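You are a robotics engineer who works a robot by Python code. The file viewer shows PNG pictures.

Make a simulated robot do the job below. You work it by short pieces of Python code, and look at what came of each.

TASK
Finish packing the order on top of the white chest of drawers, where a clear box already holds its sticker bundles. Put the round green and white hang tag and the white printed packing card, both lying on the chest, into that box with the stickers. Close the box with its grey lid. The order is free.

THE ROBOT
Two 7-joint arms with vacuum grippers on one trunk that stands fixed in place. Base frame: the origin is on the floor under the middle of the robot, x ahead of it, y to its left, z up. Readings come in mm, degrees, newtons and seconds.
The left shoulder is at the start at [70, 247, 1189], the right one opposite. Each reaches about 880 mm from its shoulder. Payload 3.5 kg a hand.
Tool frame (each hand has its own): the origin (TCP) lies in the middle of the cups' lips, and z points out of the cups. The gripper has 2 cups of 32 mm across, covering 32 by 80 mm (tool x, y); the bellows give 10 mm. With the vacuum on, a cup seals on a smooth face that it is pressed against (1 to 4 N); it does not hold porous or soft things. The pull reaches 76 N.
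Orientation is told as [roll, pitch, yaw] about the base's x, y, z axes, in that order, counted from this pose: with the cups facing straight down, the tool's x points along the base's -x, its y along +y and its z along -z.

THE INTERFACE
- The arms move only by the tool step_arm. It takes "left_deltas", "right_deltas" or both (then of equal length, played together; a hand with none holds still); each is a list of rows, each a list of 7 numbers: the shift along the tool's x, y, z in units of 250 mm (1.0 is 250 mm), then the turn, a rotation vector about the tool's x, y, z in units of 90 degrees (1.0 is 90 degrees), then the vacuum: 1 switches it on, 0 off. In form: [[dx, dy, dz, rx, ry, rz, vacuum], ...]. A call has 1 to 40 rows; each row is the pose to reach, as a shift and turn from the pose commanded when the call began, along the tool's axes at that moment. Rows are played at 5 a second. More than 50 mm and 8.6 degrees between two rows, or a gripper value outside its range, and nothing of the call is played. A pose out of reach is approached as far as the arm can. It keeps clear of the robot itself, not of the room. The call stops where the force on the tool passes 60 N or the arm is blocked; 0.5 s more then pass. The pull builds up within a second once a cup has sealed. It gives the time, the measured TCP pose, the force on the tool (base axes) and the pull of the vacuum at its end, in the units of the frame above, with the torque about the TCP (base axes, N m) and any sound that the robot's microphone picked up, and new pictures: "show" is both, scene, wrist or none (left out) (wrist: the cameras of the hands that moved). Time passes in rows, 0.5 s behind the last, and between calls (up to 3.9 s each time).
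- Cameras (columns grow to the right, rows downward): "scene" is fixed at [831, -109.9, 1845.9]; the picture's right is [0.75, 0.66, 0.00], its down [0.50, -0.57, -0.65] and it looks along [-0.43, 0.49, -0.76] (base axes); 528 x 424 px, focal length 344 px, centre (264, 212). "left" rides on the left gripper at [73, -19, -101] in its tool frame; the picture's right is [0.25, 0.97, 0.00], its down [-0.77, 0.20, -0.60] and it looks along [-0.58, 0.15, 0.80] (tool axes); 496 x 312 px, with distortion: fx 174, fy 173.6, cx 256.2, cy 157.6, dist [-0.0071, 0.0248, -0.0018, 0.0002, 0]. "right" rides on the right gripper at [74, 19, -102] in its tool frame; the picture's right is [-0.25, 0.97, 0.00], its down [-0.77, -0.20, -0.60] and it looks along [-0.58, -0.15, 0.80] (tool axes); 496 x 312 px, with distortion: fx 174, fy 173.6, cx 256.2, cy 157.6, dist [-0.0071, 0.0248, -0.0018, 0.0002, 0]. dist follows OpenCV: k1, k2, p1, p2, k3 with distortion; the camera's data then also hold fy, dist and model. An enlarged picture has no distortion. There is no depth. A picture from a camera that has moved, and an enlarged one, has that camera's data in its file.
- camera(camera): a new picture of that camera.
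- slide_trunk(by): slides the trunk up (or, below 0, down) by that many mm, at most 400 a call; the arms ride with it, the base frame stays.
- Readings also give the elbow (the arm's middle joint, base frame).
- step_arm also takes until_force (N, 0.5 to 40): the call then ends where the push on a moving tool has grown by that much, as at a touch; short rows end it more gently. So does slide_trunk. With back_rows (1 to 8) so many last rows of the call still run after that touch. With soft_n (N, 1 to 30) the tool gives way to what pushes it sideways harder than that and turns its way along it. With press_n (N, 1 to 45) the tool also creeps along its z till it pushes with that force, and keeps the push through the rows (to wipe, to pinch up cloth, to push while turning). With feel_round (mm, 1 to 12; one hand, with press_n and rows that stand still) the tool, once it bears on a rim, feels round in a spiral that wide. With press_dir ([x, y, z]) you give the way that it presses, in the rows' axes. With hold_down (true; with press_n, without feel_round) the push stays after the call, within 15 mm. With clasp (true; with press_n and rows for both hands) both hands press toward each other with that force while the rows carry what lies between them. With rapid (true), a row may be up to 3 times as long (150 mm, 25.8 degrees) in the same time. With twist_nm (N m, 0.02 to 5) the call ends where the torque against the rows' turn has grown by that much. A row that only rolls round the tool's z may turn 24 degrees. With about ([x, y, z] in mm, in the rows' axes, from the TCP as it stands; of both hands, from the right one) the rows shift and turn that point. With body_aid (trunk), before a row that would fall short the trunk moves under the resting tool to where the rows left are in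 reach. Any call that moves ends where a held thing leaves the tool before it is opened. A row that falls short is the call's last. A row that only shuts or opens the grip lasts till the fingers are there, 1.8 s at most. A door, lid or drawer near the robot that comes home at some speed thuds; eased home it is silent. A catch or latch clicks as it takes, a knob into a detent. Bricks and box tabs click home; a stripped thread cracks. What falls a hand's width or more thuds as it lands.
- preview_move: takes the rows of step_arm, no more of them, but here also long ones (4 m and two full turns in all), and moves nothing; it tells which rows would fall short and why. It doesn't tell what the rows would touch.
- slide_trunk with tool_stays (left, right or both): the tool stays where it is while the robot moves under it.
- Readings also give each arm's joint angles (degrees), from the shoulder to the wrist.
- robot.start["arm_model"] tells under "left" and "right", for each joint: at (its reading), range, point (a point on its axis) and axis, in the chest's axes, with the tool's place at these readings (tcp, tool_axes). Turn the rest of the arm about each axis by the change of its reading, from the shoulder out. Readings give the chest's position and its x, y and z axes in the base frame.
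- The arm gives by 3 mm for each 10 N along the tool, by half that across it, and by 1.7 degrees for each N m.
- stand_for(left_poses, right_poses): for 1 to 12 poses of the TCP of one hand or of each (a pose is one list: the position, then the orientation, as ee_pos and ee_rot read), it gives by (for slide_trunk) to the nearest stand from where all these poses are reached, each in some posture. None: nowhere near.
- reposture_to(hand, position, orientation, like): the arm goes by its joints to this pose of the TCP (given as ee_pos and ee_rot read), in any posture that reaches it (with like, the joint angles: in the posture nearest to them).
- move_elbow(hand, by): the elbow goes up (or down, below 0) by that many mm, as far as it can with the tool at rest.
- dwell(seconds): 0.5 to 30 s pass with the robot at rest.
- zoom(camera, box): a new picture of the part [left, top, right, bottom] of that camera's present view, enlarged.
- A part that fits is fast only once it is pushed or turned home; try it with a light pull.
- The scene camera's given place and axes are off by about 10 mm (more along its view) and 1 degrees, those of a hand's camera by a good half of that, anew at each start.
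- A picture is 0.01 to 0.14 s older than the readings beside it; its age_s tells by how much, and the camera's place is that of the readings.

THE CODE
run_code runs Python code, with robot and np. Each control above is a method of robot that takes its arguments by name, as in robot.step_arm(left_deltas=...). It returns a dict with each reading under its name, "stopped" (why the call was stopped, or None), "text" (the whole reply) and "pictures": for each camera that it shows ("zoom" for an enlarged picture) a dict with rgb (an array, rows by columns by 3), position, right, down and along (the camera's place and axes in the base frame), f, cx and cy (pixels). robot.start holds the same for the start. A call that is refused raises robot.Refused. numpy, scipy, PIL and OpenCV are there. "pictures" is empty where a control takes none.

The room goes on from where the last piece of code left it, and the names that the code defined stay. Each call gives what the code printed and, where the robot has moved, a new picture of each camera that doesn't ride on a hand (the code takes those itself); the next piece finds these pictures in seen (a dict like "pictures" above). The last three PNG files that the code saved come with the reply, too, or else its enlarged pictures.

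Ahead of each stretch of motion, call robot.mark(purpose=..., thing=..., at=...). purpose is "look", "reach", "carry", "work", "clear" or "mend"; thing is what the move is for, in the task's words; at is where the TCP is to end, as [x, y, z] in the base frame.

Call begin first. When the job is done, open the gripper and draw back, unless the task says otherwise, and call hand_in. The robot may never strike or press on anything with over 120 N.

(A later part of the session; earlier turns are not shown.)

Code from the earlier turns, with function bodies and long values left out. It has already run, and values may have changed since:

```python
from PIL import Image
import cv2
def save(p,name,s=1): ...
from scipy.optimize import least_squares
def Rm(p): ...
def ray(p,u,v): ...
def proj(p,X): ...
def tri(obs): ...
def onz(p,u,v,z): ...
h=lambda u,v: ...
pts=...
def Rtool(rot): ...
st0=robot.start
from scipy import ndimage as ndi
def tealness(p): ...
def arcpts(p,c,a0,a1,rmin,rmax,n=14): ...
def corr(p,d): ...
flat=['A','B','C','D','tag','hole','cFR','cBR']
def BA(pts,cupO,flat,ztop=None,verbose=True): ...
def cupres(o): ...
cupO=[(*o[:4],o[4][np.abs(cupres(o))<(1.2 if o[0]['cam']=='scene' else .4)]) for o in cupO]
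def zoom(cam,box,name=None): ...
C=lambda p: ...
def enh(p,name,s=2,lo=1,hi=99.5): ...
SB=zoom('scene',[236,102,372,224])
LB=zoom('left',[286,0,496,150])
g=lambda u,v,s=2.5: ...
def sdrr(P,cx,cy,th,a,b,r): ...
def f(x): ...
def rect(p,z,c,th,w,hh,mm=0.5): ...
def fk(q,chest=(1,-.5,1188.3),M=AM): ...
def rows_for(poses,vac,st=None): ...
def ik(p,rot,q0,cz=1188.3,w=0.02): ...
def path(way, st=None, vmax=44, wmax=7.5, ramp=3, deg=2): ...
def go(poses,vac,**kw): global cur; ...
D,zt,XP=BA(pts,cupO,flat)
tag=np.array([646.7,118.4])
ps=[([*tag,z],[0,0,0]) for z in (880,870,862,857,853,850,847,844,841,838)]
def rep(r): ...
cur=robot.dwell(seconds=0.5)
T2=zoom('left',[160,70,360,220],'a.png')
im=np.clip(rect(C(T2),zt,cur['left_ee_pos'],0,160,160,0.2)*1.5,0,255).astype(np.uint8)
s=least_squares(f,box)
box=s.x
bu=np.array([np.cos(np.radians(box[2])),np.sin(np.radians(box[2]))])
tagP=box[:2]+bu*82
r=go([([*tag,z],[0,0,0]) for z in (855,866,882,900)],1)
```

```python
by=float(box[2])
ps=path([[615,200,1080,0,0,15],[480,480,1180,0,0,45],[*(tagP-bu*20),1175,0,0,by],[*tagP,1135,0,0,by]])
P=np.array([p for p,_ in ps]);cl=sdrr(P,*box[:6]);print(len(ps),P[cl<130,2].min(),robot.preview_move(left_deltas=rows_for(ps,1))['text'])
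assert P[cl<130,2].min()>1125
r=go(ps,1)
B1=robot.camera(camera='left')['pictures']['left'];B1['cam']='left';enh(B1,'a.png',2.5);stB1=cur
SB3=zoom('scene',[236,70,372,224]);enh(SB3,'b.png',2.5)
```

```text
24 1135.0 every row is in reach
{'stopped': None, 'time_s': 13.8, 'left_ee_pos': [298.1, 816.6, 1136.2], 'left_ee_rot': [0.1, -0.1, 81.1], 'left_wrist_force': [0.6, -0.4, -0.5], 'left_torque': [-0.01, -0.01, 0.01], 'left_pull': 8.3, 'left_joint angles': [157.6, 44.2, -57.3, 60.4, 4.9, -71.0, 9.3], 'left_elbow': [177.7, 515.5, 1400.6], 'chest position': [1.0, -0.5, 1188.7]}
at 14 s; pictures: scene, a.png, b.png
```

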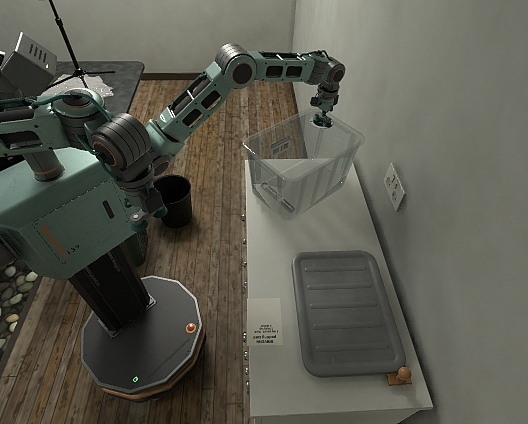

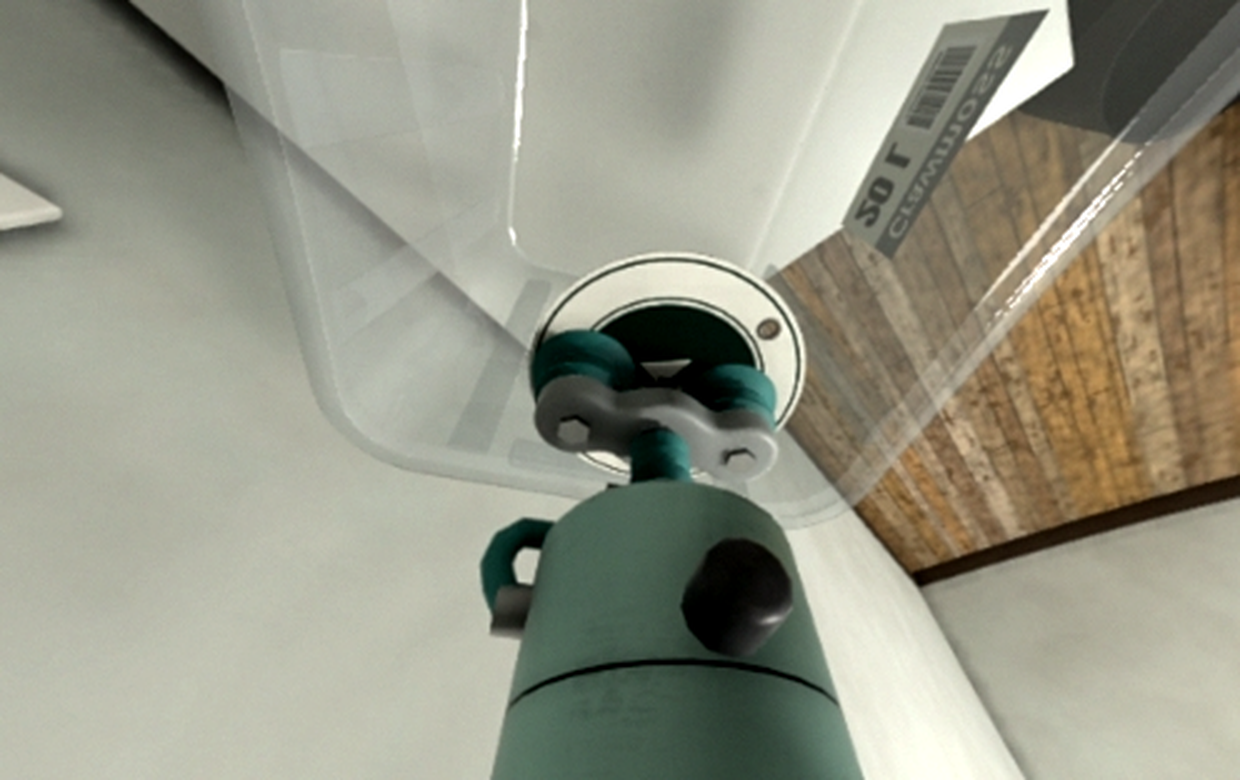

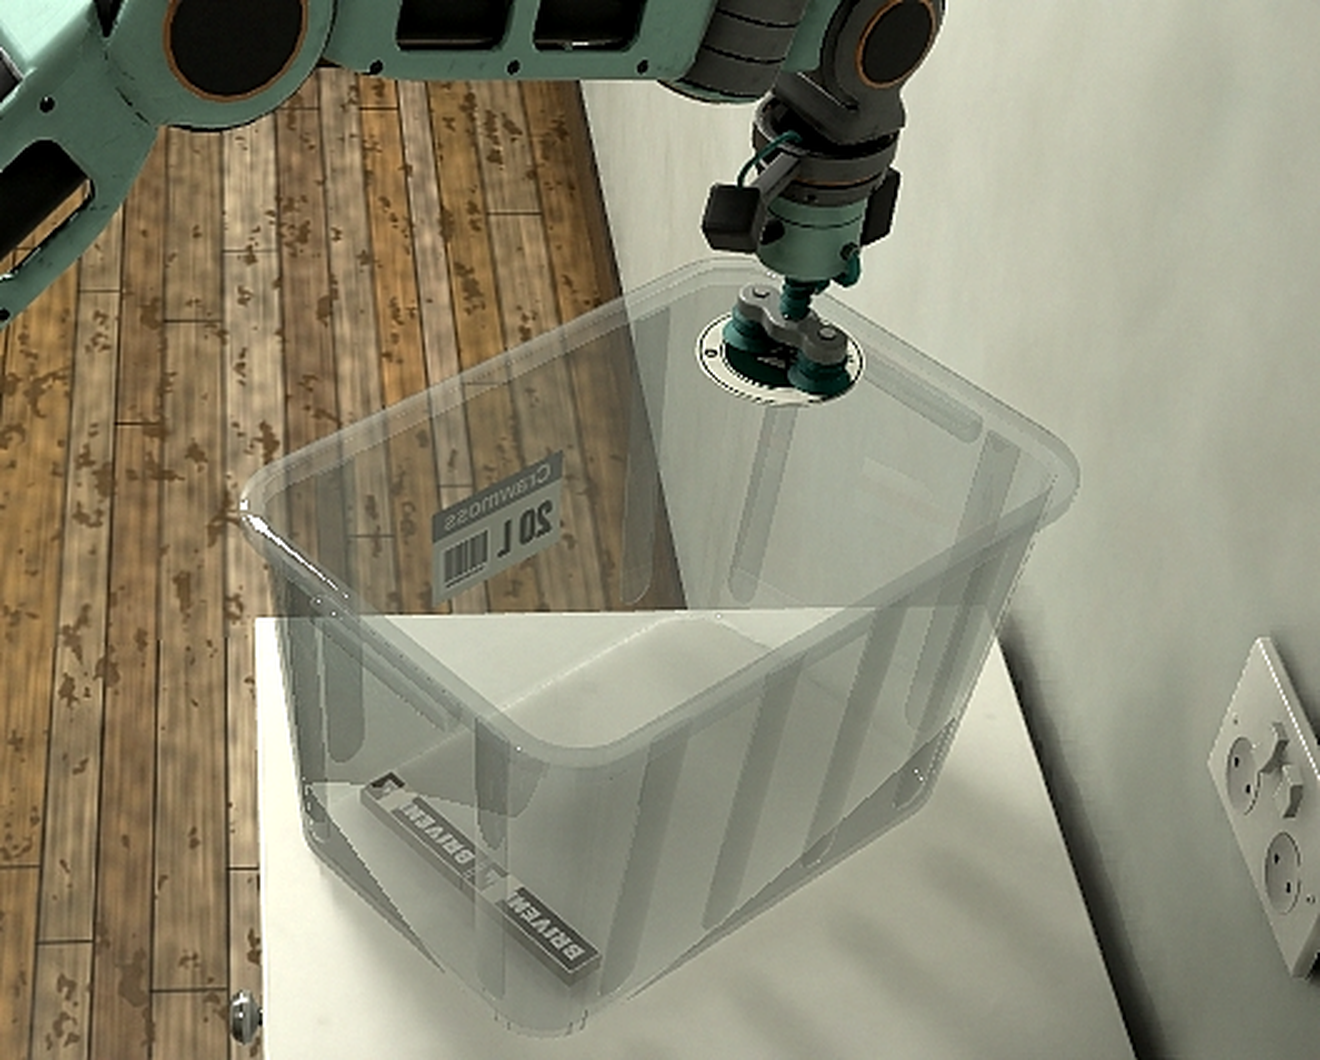

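```python
B1a=zoom('left',[60,0,300,210]);B1b=zoom('left',[270,0,496,220]);SBt=zoom('scene',[295,95,350,140])
r=go(path([[*tagP,868,0,0,by]],vmax=36),1)
if r['stopped'] is None and np.linalg.norm(r['left_wrist_force'])<3:
    r=go([([*tagP,z],[0,0,by]) for z in (863,858,855,852,849,846,843)],1,until_force=3)
B2=robot.camera(camera='left')['pictures']['left'];B2['cam']='left';enh(B2,'a.png',2)
SB4=zoom('scene',[236,102,372,224]);enh(SB4,'b.png',2.5)
```

```text
{'stopped': None, 'time_s': 16.4, 'left_ee_pos': [299.6, 817.2, 865.7], 'left_ee_rot': [-0.2, -0.2, 81.6], 'left_wrist_force': [1.0, 0.0, -0.2], 'left_torque': [0.01, 0.01, 0.01], 'left_pull': 8.3, 'left_joint angles': [130.0, 63.1, -34.7, 60.7, 2.8, -46.0, 11.6], 'left_elbow': [195.9, 573.2, 1264.0], 'chest position': [1.0, -0.3, 1188.7]}
{'stopped': "stopped in row 5 (left hand): the force on the tool changed by as much as was asked; the commanded pose now lies on the row's line, as far along as the tool got", 'time_s': 17.9, 'left_ee_pos': [299.3, 816.5, 855.4], 'left_ee_rot': [0.1, 0.1, 81.7], 'left_wrist_force': [0.2, -0.8, -0.2], 'left_torque': [0.0, -0.01, 0.01], 'left_pull': 8.0, 'left_joint angles': [126.6, 63.9, -31.9, 59.0, 2.5, -46.3, 11.8], 'left_elbow': [199.0, 574.1, 1253.1], 'chest position': [1.0, -0.5, 1188.6]}
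at 18 s; pictures: scene, a.png, b.png
```

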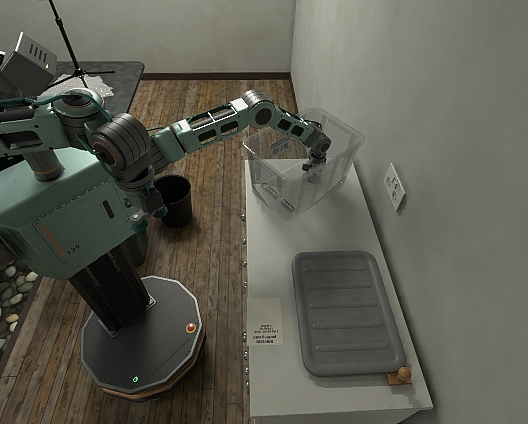

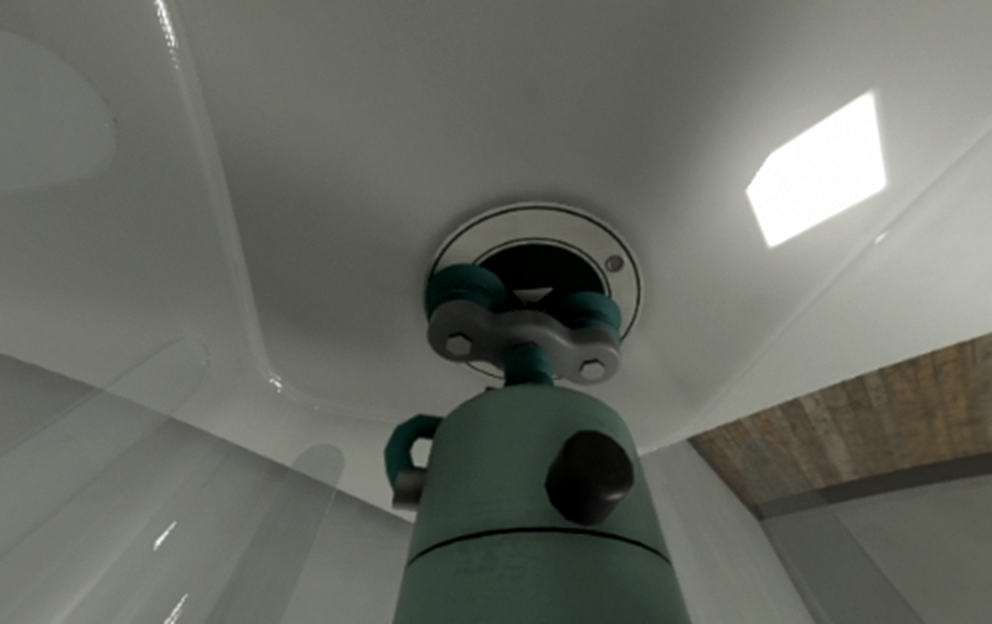

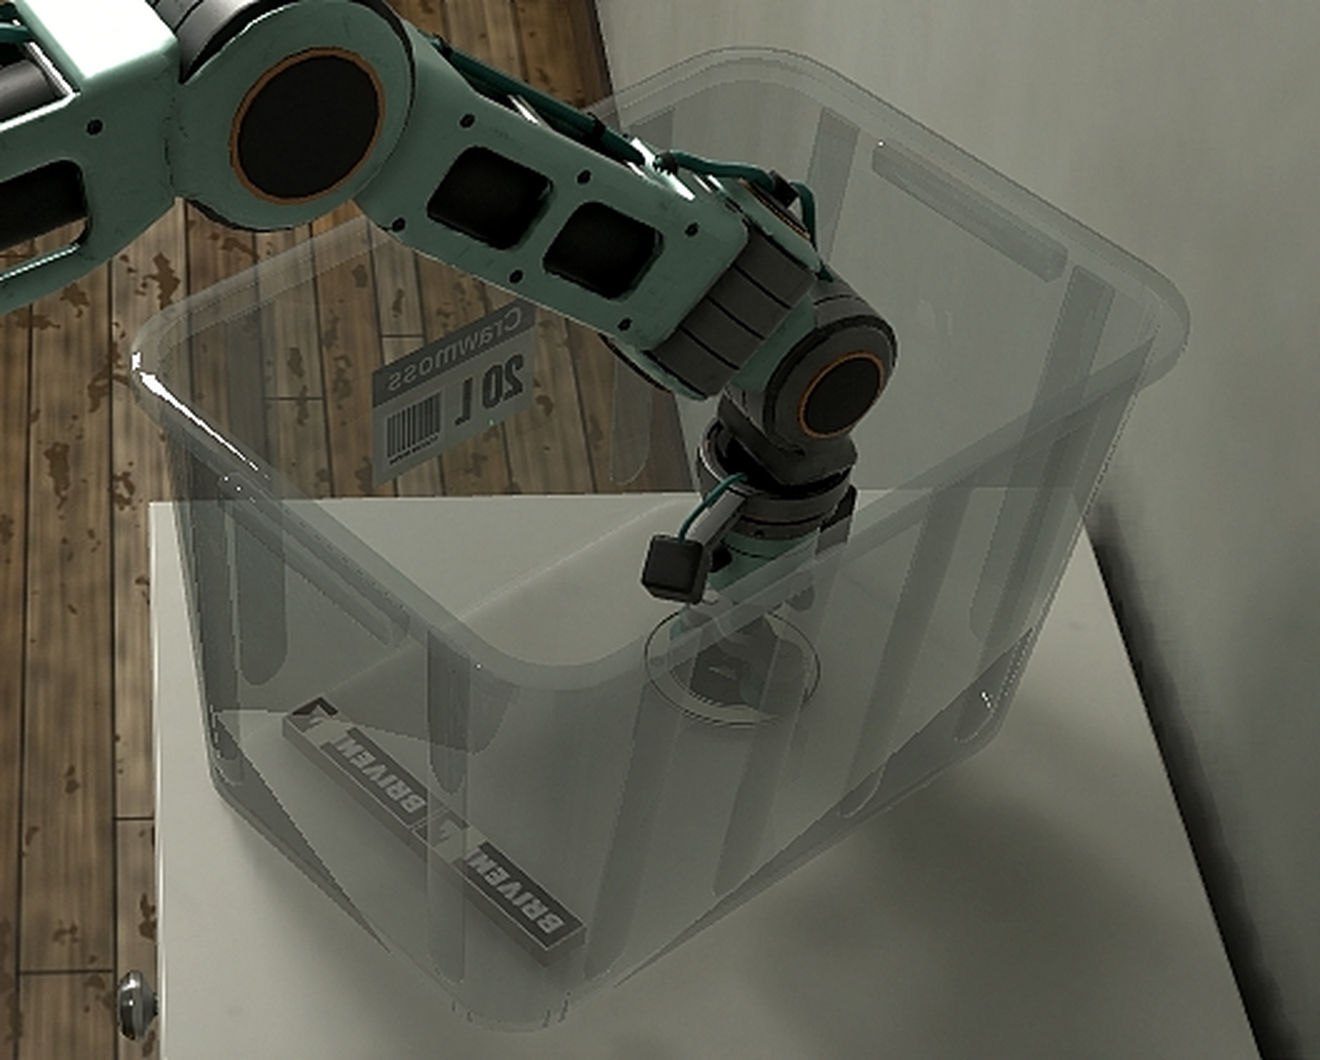

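```python
up=box[:2]+bu*10
robot.mark(purpose='clear',thing='round green and white hang tag',at=[float(up[0]),float(up[1]),1130])
here=(np.array(cur['left_ee_pos']),np.array(cur['left_ee_rot']))
r=go([here]*3+path([[*tagP,1000,0,0,by],[*up,1130,0,0,by]]),0)
B3=robot.camera(camera='left')['pictures']['left'];B3['cam']='left';enh(B3,'a.png',2)
B3a=zoom('left',[50,0,290,200]);B3b=zoom('left',[270,0,496,200])
assert r['stopped'] is None and r['left_pull']<1
card=np.mean([XP[k] for k in 'ABCD'],0)[:2];d=XP['A']+XP['B']-XP['C']-XP['D'];cy=float(np.degrees(np.arctan2(d[1],d[0]))-90);print(card,cy)
ps=path([[340,620,1165,0,0,72],[510,360,1150,0,0,52],[*card,1000,0,0,cy],[*card,868,0,0,cy]])
P=np.array([p for p,_ in ps]);cl=sdrr(P,*box[:6]);print(len(ps),P[cl<100,2].min(),robot.preview_move(left_deltas=rows_for(ps,0))['text'])
```

```text
{'stopped': None, 'time_s': 21.3, 'left_ee_pos': [288.0, 747.2, 1128.3], 'left_ee_rot': [0.1, 0.1, 81.2], 'left_wrist_force': [0.0, 0.2, -0.1], 'left_torque': [0.02, 0.02, 0.01], 'left_pull': 0.0, 'left_joint angles': [164.8, 34.4, -58.6, 82.1, 7.2, -60.8, 10.4], 'left_elbow': [158.3, 470.8, 1453.7], 'chest position': [0.9, -0.6, 1188.7]}
[568.  215.1] 43.822168782825486
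21 1131.3732313759479 every row is in reach
at 21 s; pictures: scene, a.png
```

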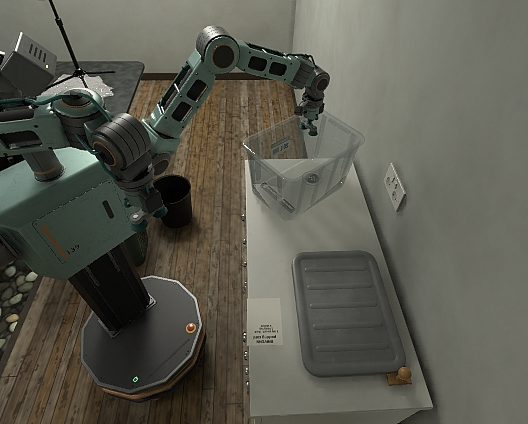

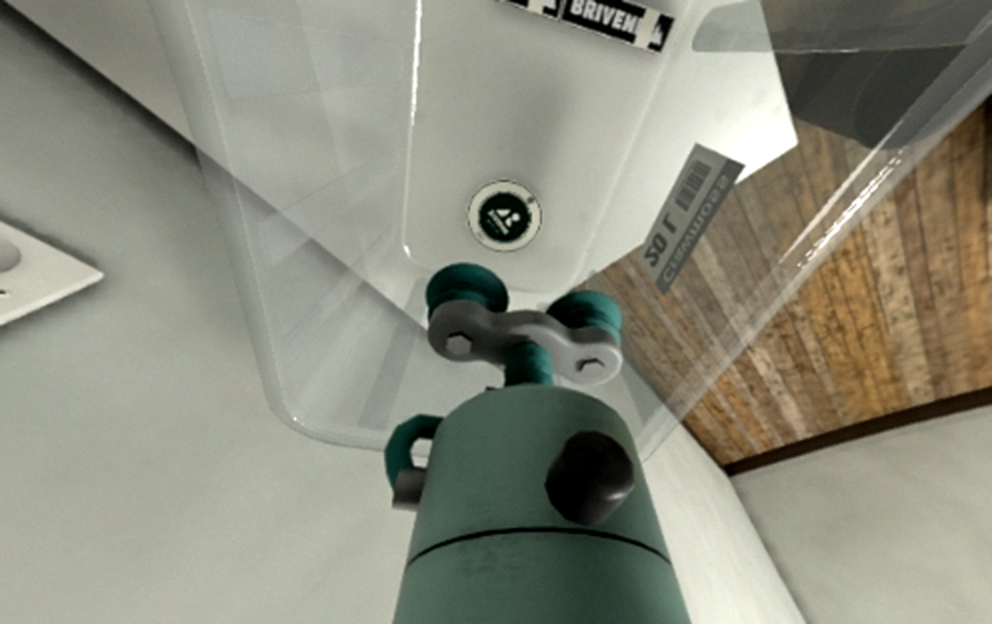

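```python
SB5=zoom('scene',[236,102,372,224]);SCb=zoom('scene',[285,105,335,145]);stB3=cur
robot.mark(purpose='reach',thing='white printed packing card',at=[float(card[0]),float(card[1]),850])
r=go(ps,0)
K1=robot.camera(camera='left')['pictures']['left'];K1['cam']='left';K1z=zoom('left',[100,40,440,230]);stK1=cur
assert r['stopped'] is None and np.linalg.norm(np.array(r['left_ee_pos'][:2])-card)<5
r=go([([*card,z],[0,0,cy]) for z in (862,857,853,850,847,844,841,838)],1,until_force=5)
K2=zoom('left',[100,40,440,230],'a.png');save(K1z,'b.png',2)
```

```text
{'stopped': None, 'time_s': 26.0, 'left_ee_pos': [569.3, 215.9, 871.3], 'left_ee_rot': [-0.1, -0.2, 43.7], 'left_wrist_force': [0.8, 0.4, -0.3], 'left_torque': [-0.03, -0.01, 0.04], 'left_pull': 0.0, 'left_joint angles': [121.1, -3.7, 1.3, 94.5, -0.8, -26.2, 47.7], 'left_elbow': [392.7, 224.6, 1348.6], 'chest position': [1.0, -0.6, 1188.5]}
{'stopped': "stopped in row 6 (left hand): the force on the tool changed by as much as was asked; the commanded pose now lies on the row's line, as far along as the tool got", 'time_s': 27.8, 'left_ee_pos': [567.6, 214.2, 850.7], 'left_ee_rot': [0.0, 0.2, 43.9], 'left_wrist_force': [-0.1, 0.1, -0.6], 'left_torque': [0.05, 0.01, 0.0], 'left_pull': 14.7, 'left_joint angles': [118.2, -3.6, 1.4, 93.2, -0.6, -25.0, 47.9], 'left_elbow': [398.5, 224.1, 1329.2], 'chest position': [0.9, -0.6, 1188.4]}
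at 28 s; pictures: scene, a.png, b.png
```

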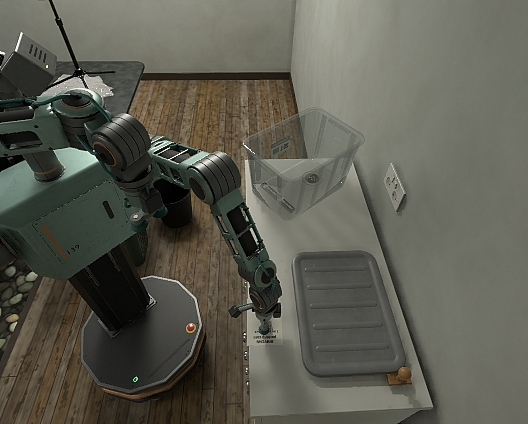

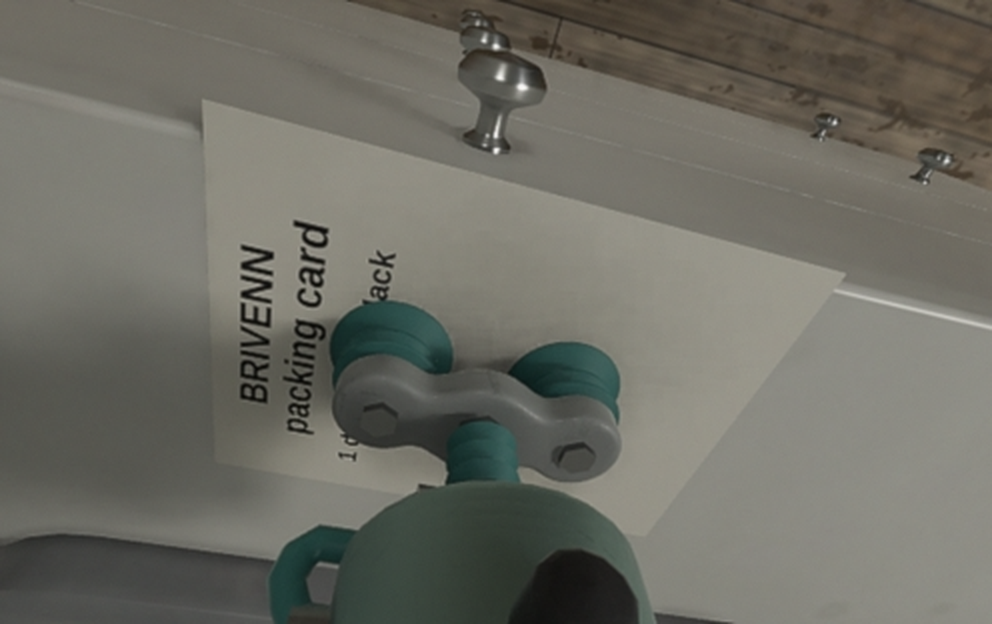

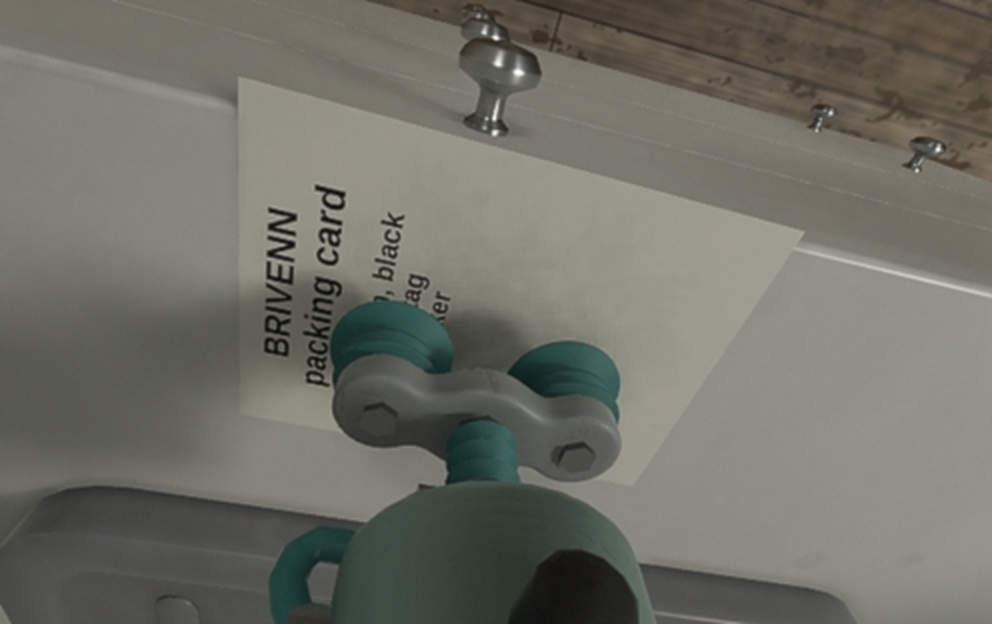

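```python
cardP=box[:2]-bu*27
robot.mark(purpose='carry',thing='white printed packing card',at=[float(cardP[0]),float(cardP[1]),855])
ps=path([[*card,1000,0,0,cy],[520,340,1160,0,0,52],[345,610,1170,0,0,76],[*cardP,1135,0,0,by]])
P=np.array([p for p,_ in ps]);cl=sdrr(P,*box[:6]);print(len(ps),P[cl<130,2].min(),robot.preview_move(left_deltas=rows_for(ps,1))['text'])
assert P[cl<130,2].min()>1120
r=go(ps,1)
B4=robot.camera(camera='left')['pictures']['left'];B4['cam']='left';enh(B4,'a.png',2);stB4=cur
B4a=zoom('left',[50,0,290,200]);B4b=zoom('left',[270,0,496,200])
SB6=zoom('scene',[236,70,372,224]);enh(SB6,'b.png',2.5);SKc=zoom('scene',[270,110,340,170])
```

```text
21 1135.0 every row is in reach
{'stopped': None, 'time_s': 32.5, 'left_ee_pos': [282.2, 709.9, 1133.1], 'left_ee_rot': [-0.1, -0.2, 81.2], 'left_wrist_force': [0.1, 0.0, -0.2], 'left_torque': [-0.03, 0.01, -0.01], 'left_pull': 15.2, 'left_joint angles': [164.2, 27.3, -63.8, 91.9, -5.1, -56.6, 18.6], 'left_elbow': [168.7, 433.8, 1479.1], 'chest position': [0.6, -0.6, 1189.2]}
at 32 s; pictures: scene, a.png, b.png
```

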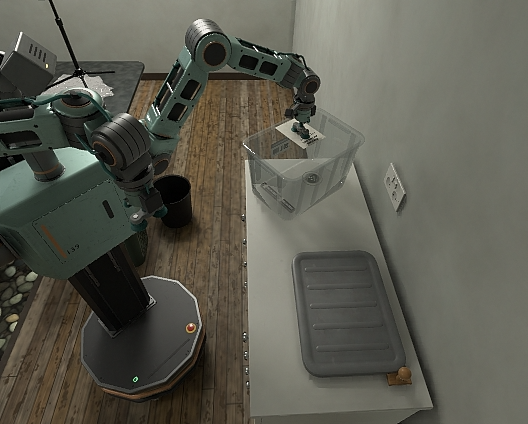

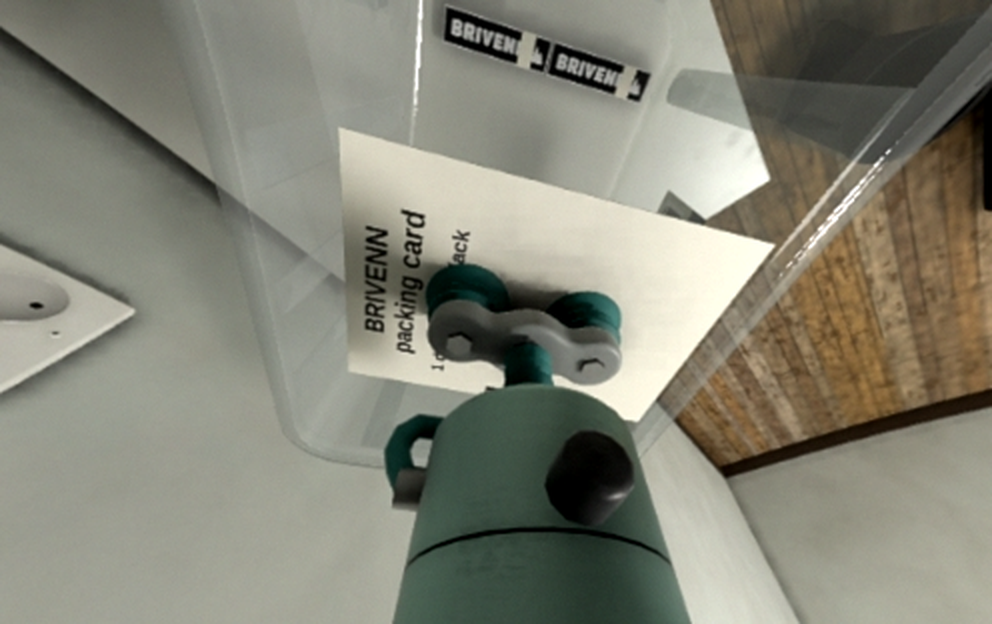

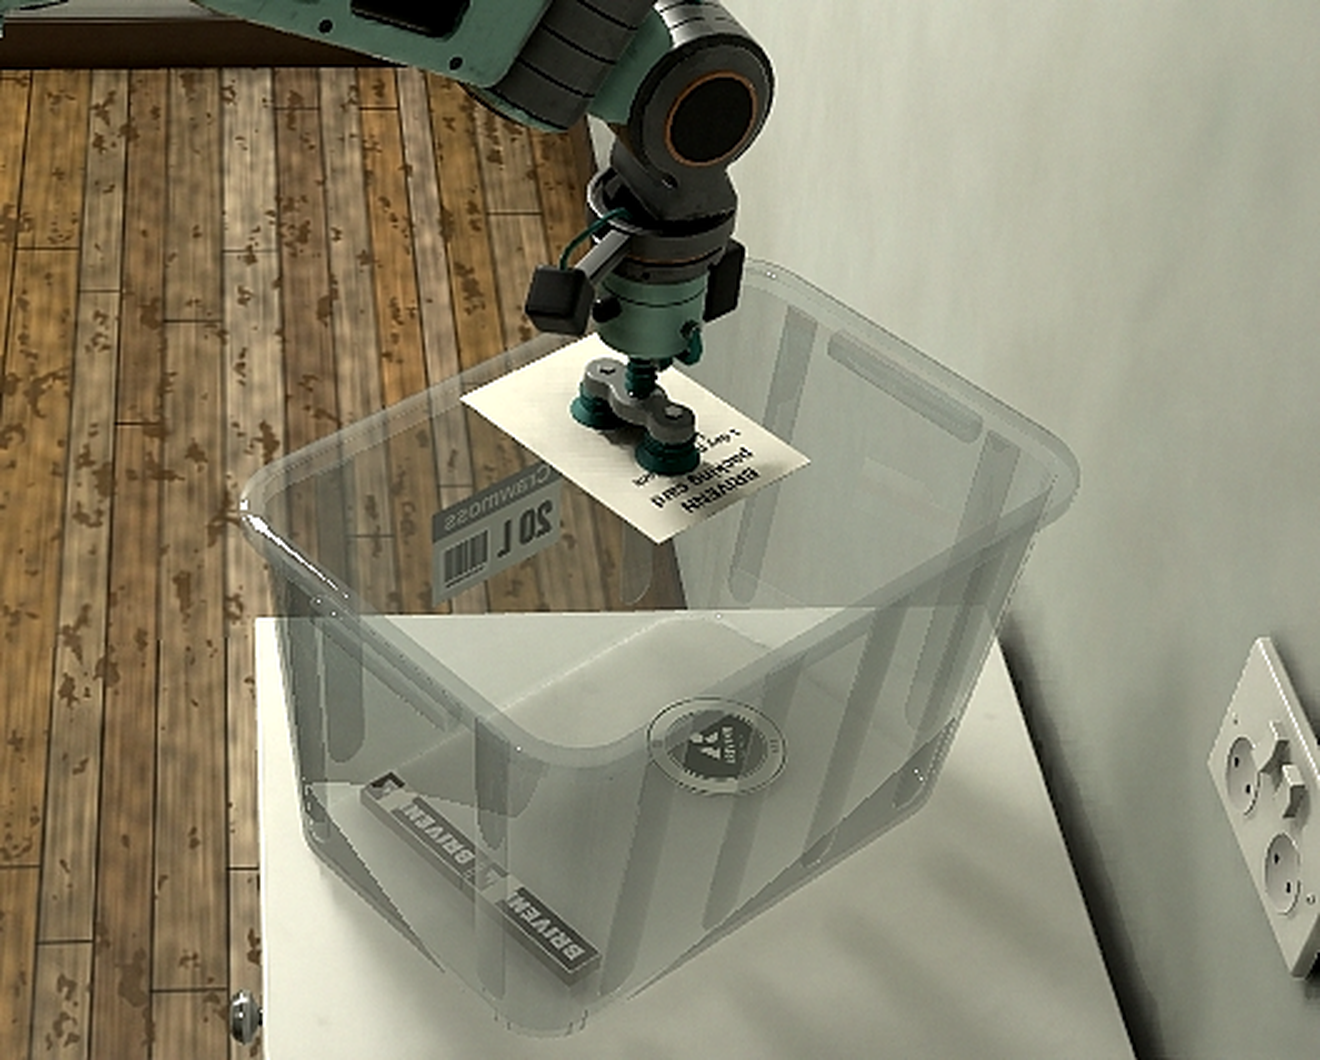

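```python
cardP=box[:2]-bu*24
r=go(path([[*cardP,868,0,0,by]],vmax=36),1)
if r['stopped'] is None and np.linalg.norm(r['left_wrist_force'])<3:
    r=go([([*cardP,z],[0,0,by]) for z in (862,858,855,852,849,846)],1,until_force=3)
B5=robot.camera(camera='left')['pictures']['left'];B5['cam']='left';enh(B5,'a.png',2)
SB7=zoom('scene',[236,102,372,224]);enh(SB7,'b.png',2.5)
```

```text
{'stopped': None, 'time_s': 35.0, 'left_ee_pos': [282.9, 712.4, 867.7], 'left_ee_rot': [-0.1, 0.2, 81.2], 'left_wrist_force': [-0.2, 0.1, -0.6], 'left_torque': [-0.03, 0.02, 0.0], 'left_pull': 14.7, 'left_joint angles': [141.3, 51.3, -47.9, 91.1, -3.7, -28.3, 17.8], 'left_elbow': [214.6, 539.1, 1336.1], 'chest position': [0.9, -0.5, 1189.2]}
{'stopped': "stopped in row 5 (left hand): the force on the tool changed by as much as was asked; the commanded pose now lies on the row's line, as far along as the tool got", 'time_s': 36.5, 'left_ee_pos': [285.0, 711.7, 855.3], 'left_ee_rot': [-0.1, 0.0, 81.7], 'left_wrist_force': [0.1, -0.3, 0.1], 'left_torque': [0.02, 0.01, 0.0], 'left_pull': 15.0, 'left_joint angles': [139.2, 52.6, -45.8, 90.2, -3.2, -27.3, 18.3], 'left_elbow': [215.4, 544.8, 1327.5], 'chest position': [0.8, -0.6, 1189.2]}
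at 37 s; pictures: scene, a.png, b.png
```

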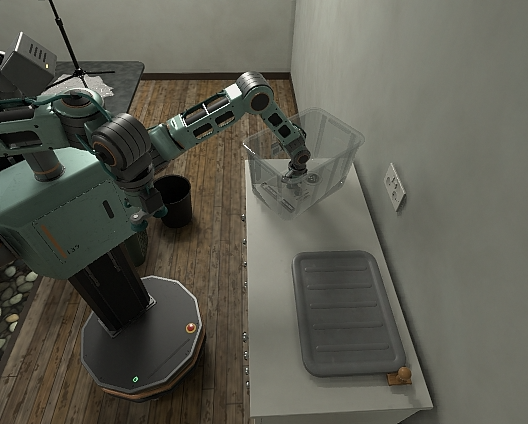

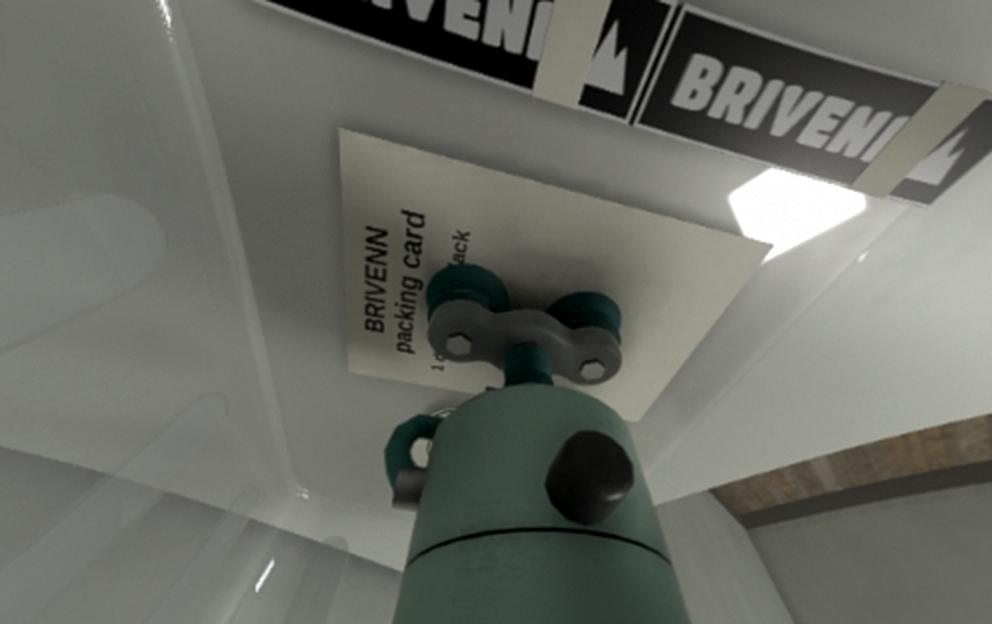

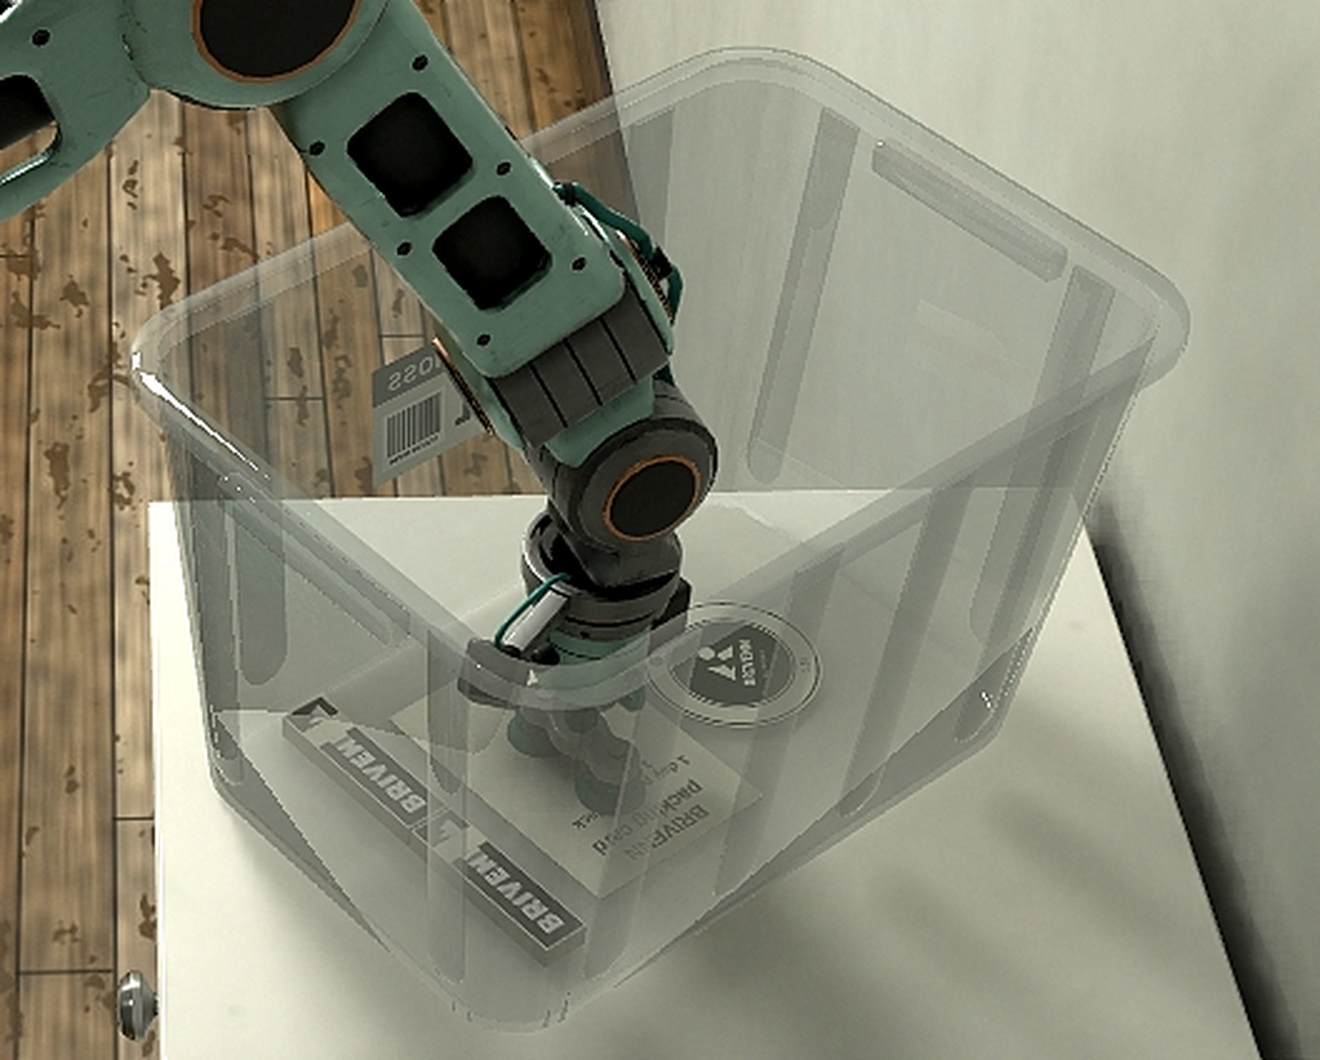

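```python
robot.mark(purpose='clear',thing='white printed packing card',at=[390,595,1150])
here=(np.array(cur['left_ee_pos']),np.array(cur['left_ee_rot']))
ps=path([[*cardP,1020,0,0,by],[*cardP,1165,0,0,by],[390,595,1150,0,0,70]])
P=np.array([p for p,_ in ps]);print(np.c_[P,sdrr(P,*box[:6])])
assert P[sdrr(P,*box[:6])>-95,2].min()>1120
r=go([here]*3+ps,0)
B6=robot.camera(camera='left')['pictures']['left'];B6['cam']='left';enh(B6,'a.png',2.5);stB6=cur
B6a=zoom('left',[190,0,400,130]);B6b=zoom('left',[220,120,430,260]);B6c=zoom('left',[320,20,496,200])
SB8=zoom('scene',[236,102,372,224]);enh(SB8,'b.png',2.5)
```

```text
[[ 284.9  711.8  867.4 -140.7]
 [ 284.7  711.9  891.5 -140.9]
 [ 284.4  712.   927.8 -141.3]
 [ 284.1  712.2  970.  -141.6]
 [ 283.8  712.3 1012.3 -141.9]
 [ 283.6  712.4 1054.6 -142.1]
 [ 283.7  712.3 1096.8 -142. ]
 [ 296.8  697.9 1132.7 -126.9]
 [ 322.9  669.  1148.3  -96.7]
 [ 351.1  637.9 1152.5  -64.1]
 [ 372.2  614.6 1152.   -39.8]
 [ 385.2  600.3 1150.6  -24.9]
 [ 390.   595.  1150.   -19.3]]
{'stopped': None, 'time_s': 40.6, 'left_ee_pos': [391.2, 592.4, 1149.9], 'left_ee_rot': [0.1, 0.1, 70.0], 'left_wrist_force': [0.7, 0.0, -0.2], 'left_torque': [-0.03, -0.01, -0.01], 'left_pull': 0.1, 'left_joint angles': [161.0, 16.7, -46.7, 99.2, -5.1, -55.9, 25.4], 'left_elbow': [198.7, 372.5, 1496.8], 'chest position': [0.6, -0.4, 1189.2]}
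at 41 s; pictures: scene, a.png, b.png
```

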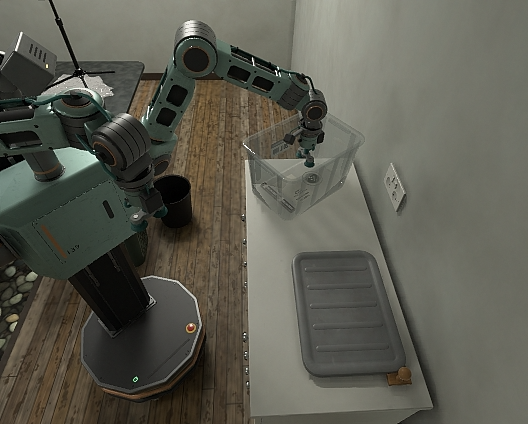

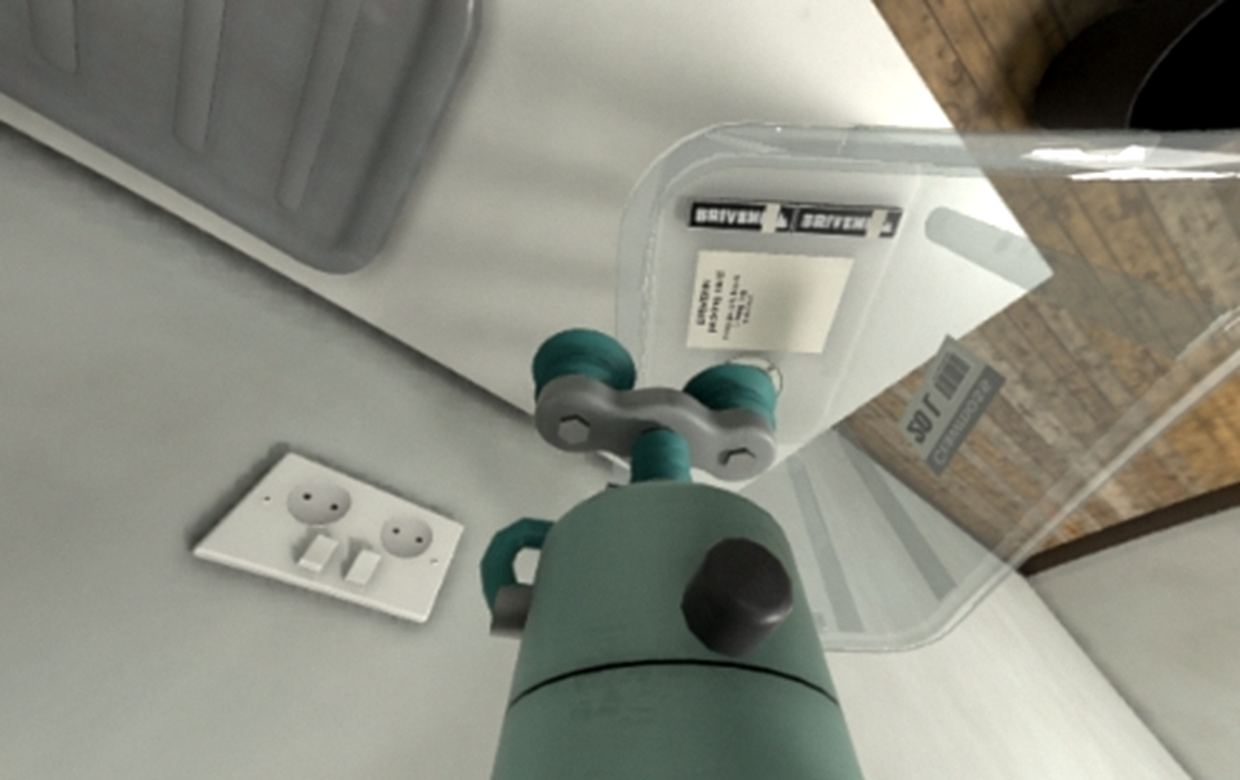

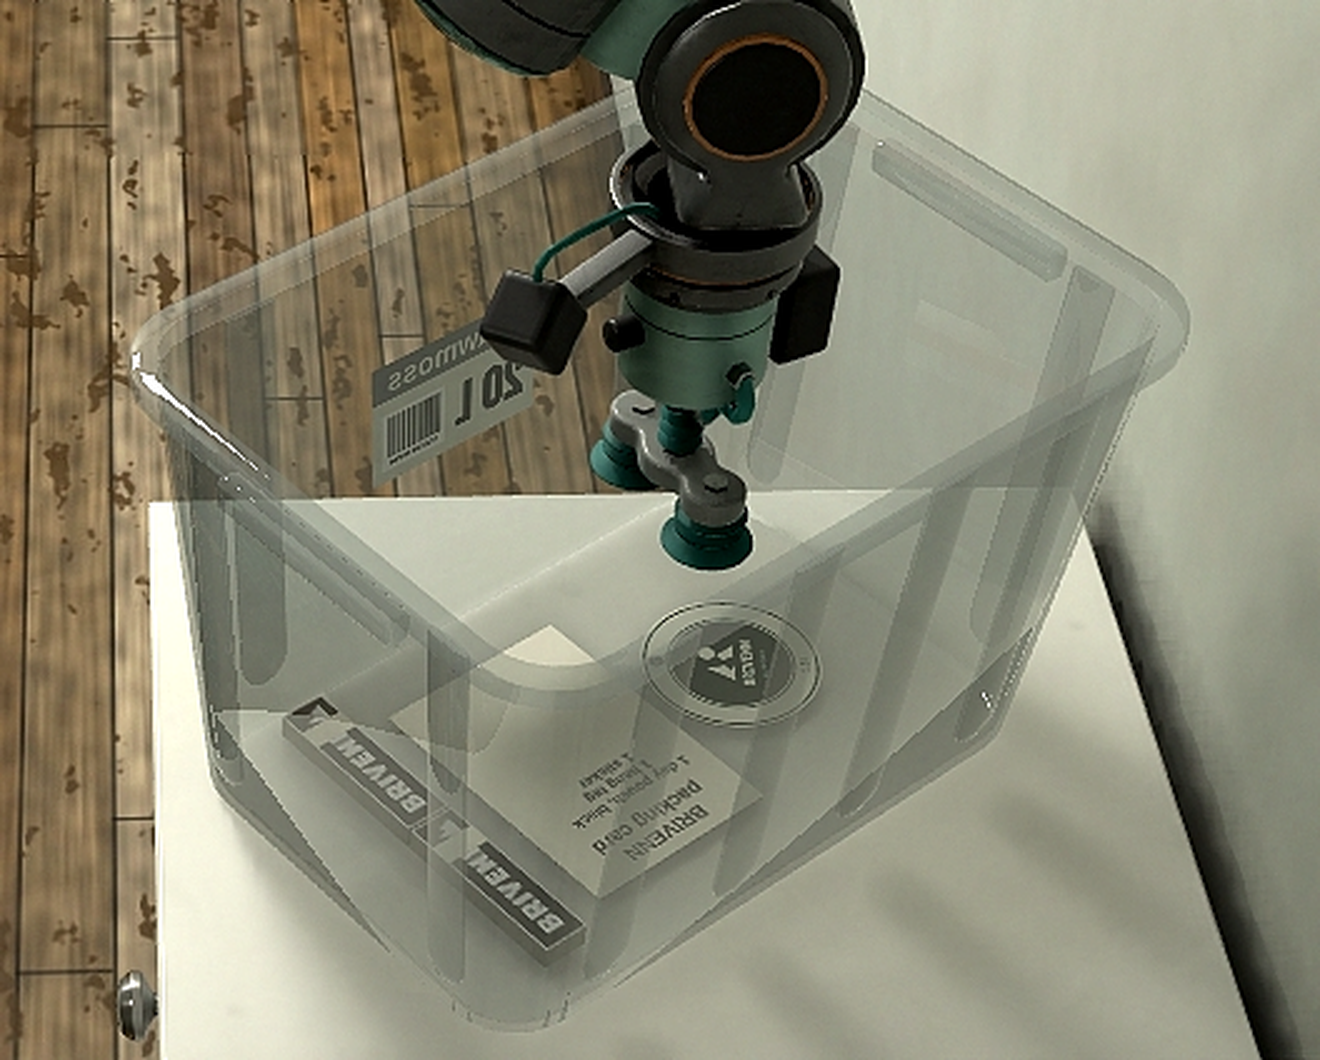

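```python
SCc=zoom('scene',[288,140,328,175])
pts['lTN']=[(SB,*g(372,372)),(B1,*g(1049,10)),(B3,*h(745,166)),(B6,*g(1005,378))]
pts['lTF']=[(SB,*g(538,290)),(B1,*g(891,259)),(B3,*h(667,294)),(B6,*g(936,476)),(LB,*g(1006,12))]
pts['lBN']=[(SB,*g(374,487)),(B1,*g(945,24)),(B3,*h(696,143)),(B6,*g(948,334))]
pts['cFL']=[(SB,*g(150,503)),(B1,*g(1074,65)),(B3,*h(797,144)),(B4,*h(769,180)),(B6,*g(1053,273))]
pts['kNL']=[(SB8,*g(387,714)),(B6,*g(853,258)),(B5,*h(773,245))]
pts['kNR']=[(SB8,*g(602,896)),(B6,*g(698,251)),(B5,*h(339,128))]
pts['kFR']=[(SB8,*g(763,799)),(B6,*g(686,347)),(B5,*h(349,372))]
pts['kFL']=[(SB8,*g(551,625)),(B6,*g(821,352)),(B5,*h(638,422))]
pts['hNL']=[(SB6,*g(460,398)),(B4,*h(774,245))];pts['hNR']=[(SB6,*g(661,542)),(B4,*h(339,128))];pts['hFR']=[(SB6,*g(811,462)),(B4,*h(349,372))]
for k,a,b in (('D',(238,77),(202,99)),('A',(805,232),(846,274)),('C',(240,412),(215,461)),('B',(635,486),(645,537))):
    pts[k]+= [(K1z,*h(*a)),(K2,*h(*b))]
pts['hole'].append((T2,*h(694,256)));pts['C'].append((T2,*h(857,461)))
D,zt,XP=BA(pts,cupO,flat,ztop=850.3)
s=least_squares(f,box);box=s.x;print(box)
def st(im,lo=2,hi=99):
    a=im.astype(float);m=a.sum(2)>0;l,hh=np.percentile(a[m],[lo,hi]);return (np.clip((a-l)/(hh-l),0,1)*255).astype(np.uint8)
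def mosaic(ps,z):
    out=None
    for p in ps:
        im=rect(C(p),z,box,box[2],460,340,0.4)
        if out is None: out=im
        else:
            m=ndi.binary_erosion(im.sum(2)>0,iterations=3);out[m]=im[m]
    return st(out)
Image.fromarray(mosaic([B1,B1a,B1b],1088)).save('a.png');Image.fromarray(mosaic([B6,B6a,B6b,B6c],1088)).save('b.png');Image.fromarray(mosaic([B4,B4a,B4b],1088)).save('c.png')
```

```text
{'scene': array([  1.25,   4.13, -14.86,   0.47,   0.28,  -1.62]), 'left': array([ -5.62,   2.32, -15.88,   0.34,  -0.43,   0.04]), 'right': array([-2.64,  2.05, -7.9 , -0.14,  0.28, -0.01])} 850.018790219899 16.39281497999538 [1.31 1.04 0.83 0.06 0.07 0.06 0.16 0.19 0.41 0.05 0.05 0.06 0.2  0.25 0.57 0.08 0.06 0.13 0.53 0.11]
A [478.5 234.  849.8] [0.3 0.5 0.7] [ 0.2  0.1 -0.4 -0.4 -0.2 -0.3 -0.4 -0.3  0.3  0.5]
B [554.2 306.1 850.5] [0.4 0.7 0.7] [-0.2 -0.2  0.1  0.2  0.6 -0.2 -1.4 -0.3  0.8 -0.1]
C [656.6 199.1 850.1] [0.5 0.4 0.7] [-0.5 -0.4  0.1  0.3  0.7  0.5  1.8 -0.9 -0.2 -0.1  0.3 -0.2 -1.2  0.6]
D [581.5 126.5 849.4] [0.3 0.3 0.8] [ 0.4  1.3 -0.2 -1.2 -1.1 -1.3  1.3 -0.  -0.7 -0.8 -0.1  0.8]
tag [646.9 118.8 850. ] [0.9 0.8 1. ] [-0.9  0.   0.6  0.9]
hole [618.6 143.  850.1] [0.4 0.4 0.8] [-0.   0.2  0.3 -0.4 -0.5  0.5  2.4 -0.8 -0.9  0.5]
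cFR [711.5   5.8 849.9] [1.2 1.1 1. ] [ 0.5 -0.2 -0.3 -0.1]
cBR [1049.8  341.7  849.8] [1.4 1.2 1. ] [-0.  -0.2 -0.3 -0.3  0.3  0.5]
knob [948.7 338.6 912.7] [1.1 1.1 1.6] [ 0.1 -0.2  0.1 -0.3 -0.3  0.4]
lTN [ 155.9  705.5 1015.8] [1.  0.5 1.3] [ 0.1 -0.  -1.2  0.2  1.1 -1.8  0.8  1.5]
lTF [ 170.5  803.2 1015.8] [1.  0.9 1.6] [-0.8 -0.2 -0.6  0.1 -1.3  0.3  1.6  1.4 -0.6 -0.6]
lBN [160.1 704.8 952.6] [1.  0.6 1.6] [-0.3 -0.3 -0.6  0.3  0.7 -1.1 -0.2  0.8]
cFL [  8.5 710.7 849.8] [1.8 0.8 2.2] [ 0.2 -0.3 -2.1  0.4  0.9 -1.7  1.3 -0.4  0.1  1.1]
kNL [201.9 674.2 852.9] [2.3 1.2 2.8] [ 0.6  1.3  0.5  1.1  0.2 -0.1]
kNR [349.8 651.3 856.9] [0.6 0.5 1.5] [ 0.1  0.   0.1  0.7  0.1 -0.2]
kFR [364.8 753.5 857.2] [0.8 1.5 1.5] [ 0.4 -2.  -0.1  0.3 -0.1 -0.8]
kFL [221.9 771.5 860.2] [2.2 3.7 3.2] [ 0.  -0.1 -1.1  0.3  0.4 -0.1]
hNL [ 199.6  671.6 1132.7] [2.3 1.3 2.7] [0.4 0.6 0.2 0.1]
hNR [ 345.5  648.6 1134.4] [0.6 0.5 1.3] [-0.7  0.3 -0.1  0.2]
hFR [ 361.6  751.8 1134.6] [0.7 1.5 1.3] [ 0.1 -0.2  0.  -0.1]
[0.24, 0.23, 0.17, 0.34, 0.21, 0.13, 0.21, 0.16]
[ 287.5  737.9   81.4  197.2  142.1   48.1 1088.1]
at 41 s; pictures: a.png, b.png, c.png
```

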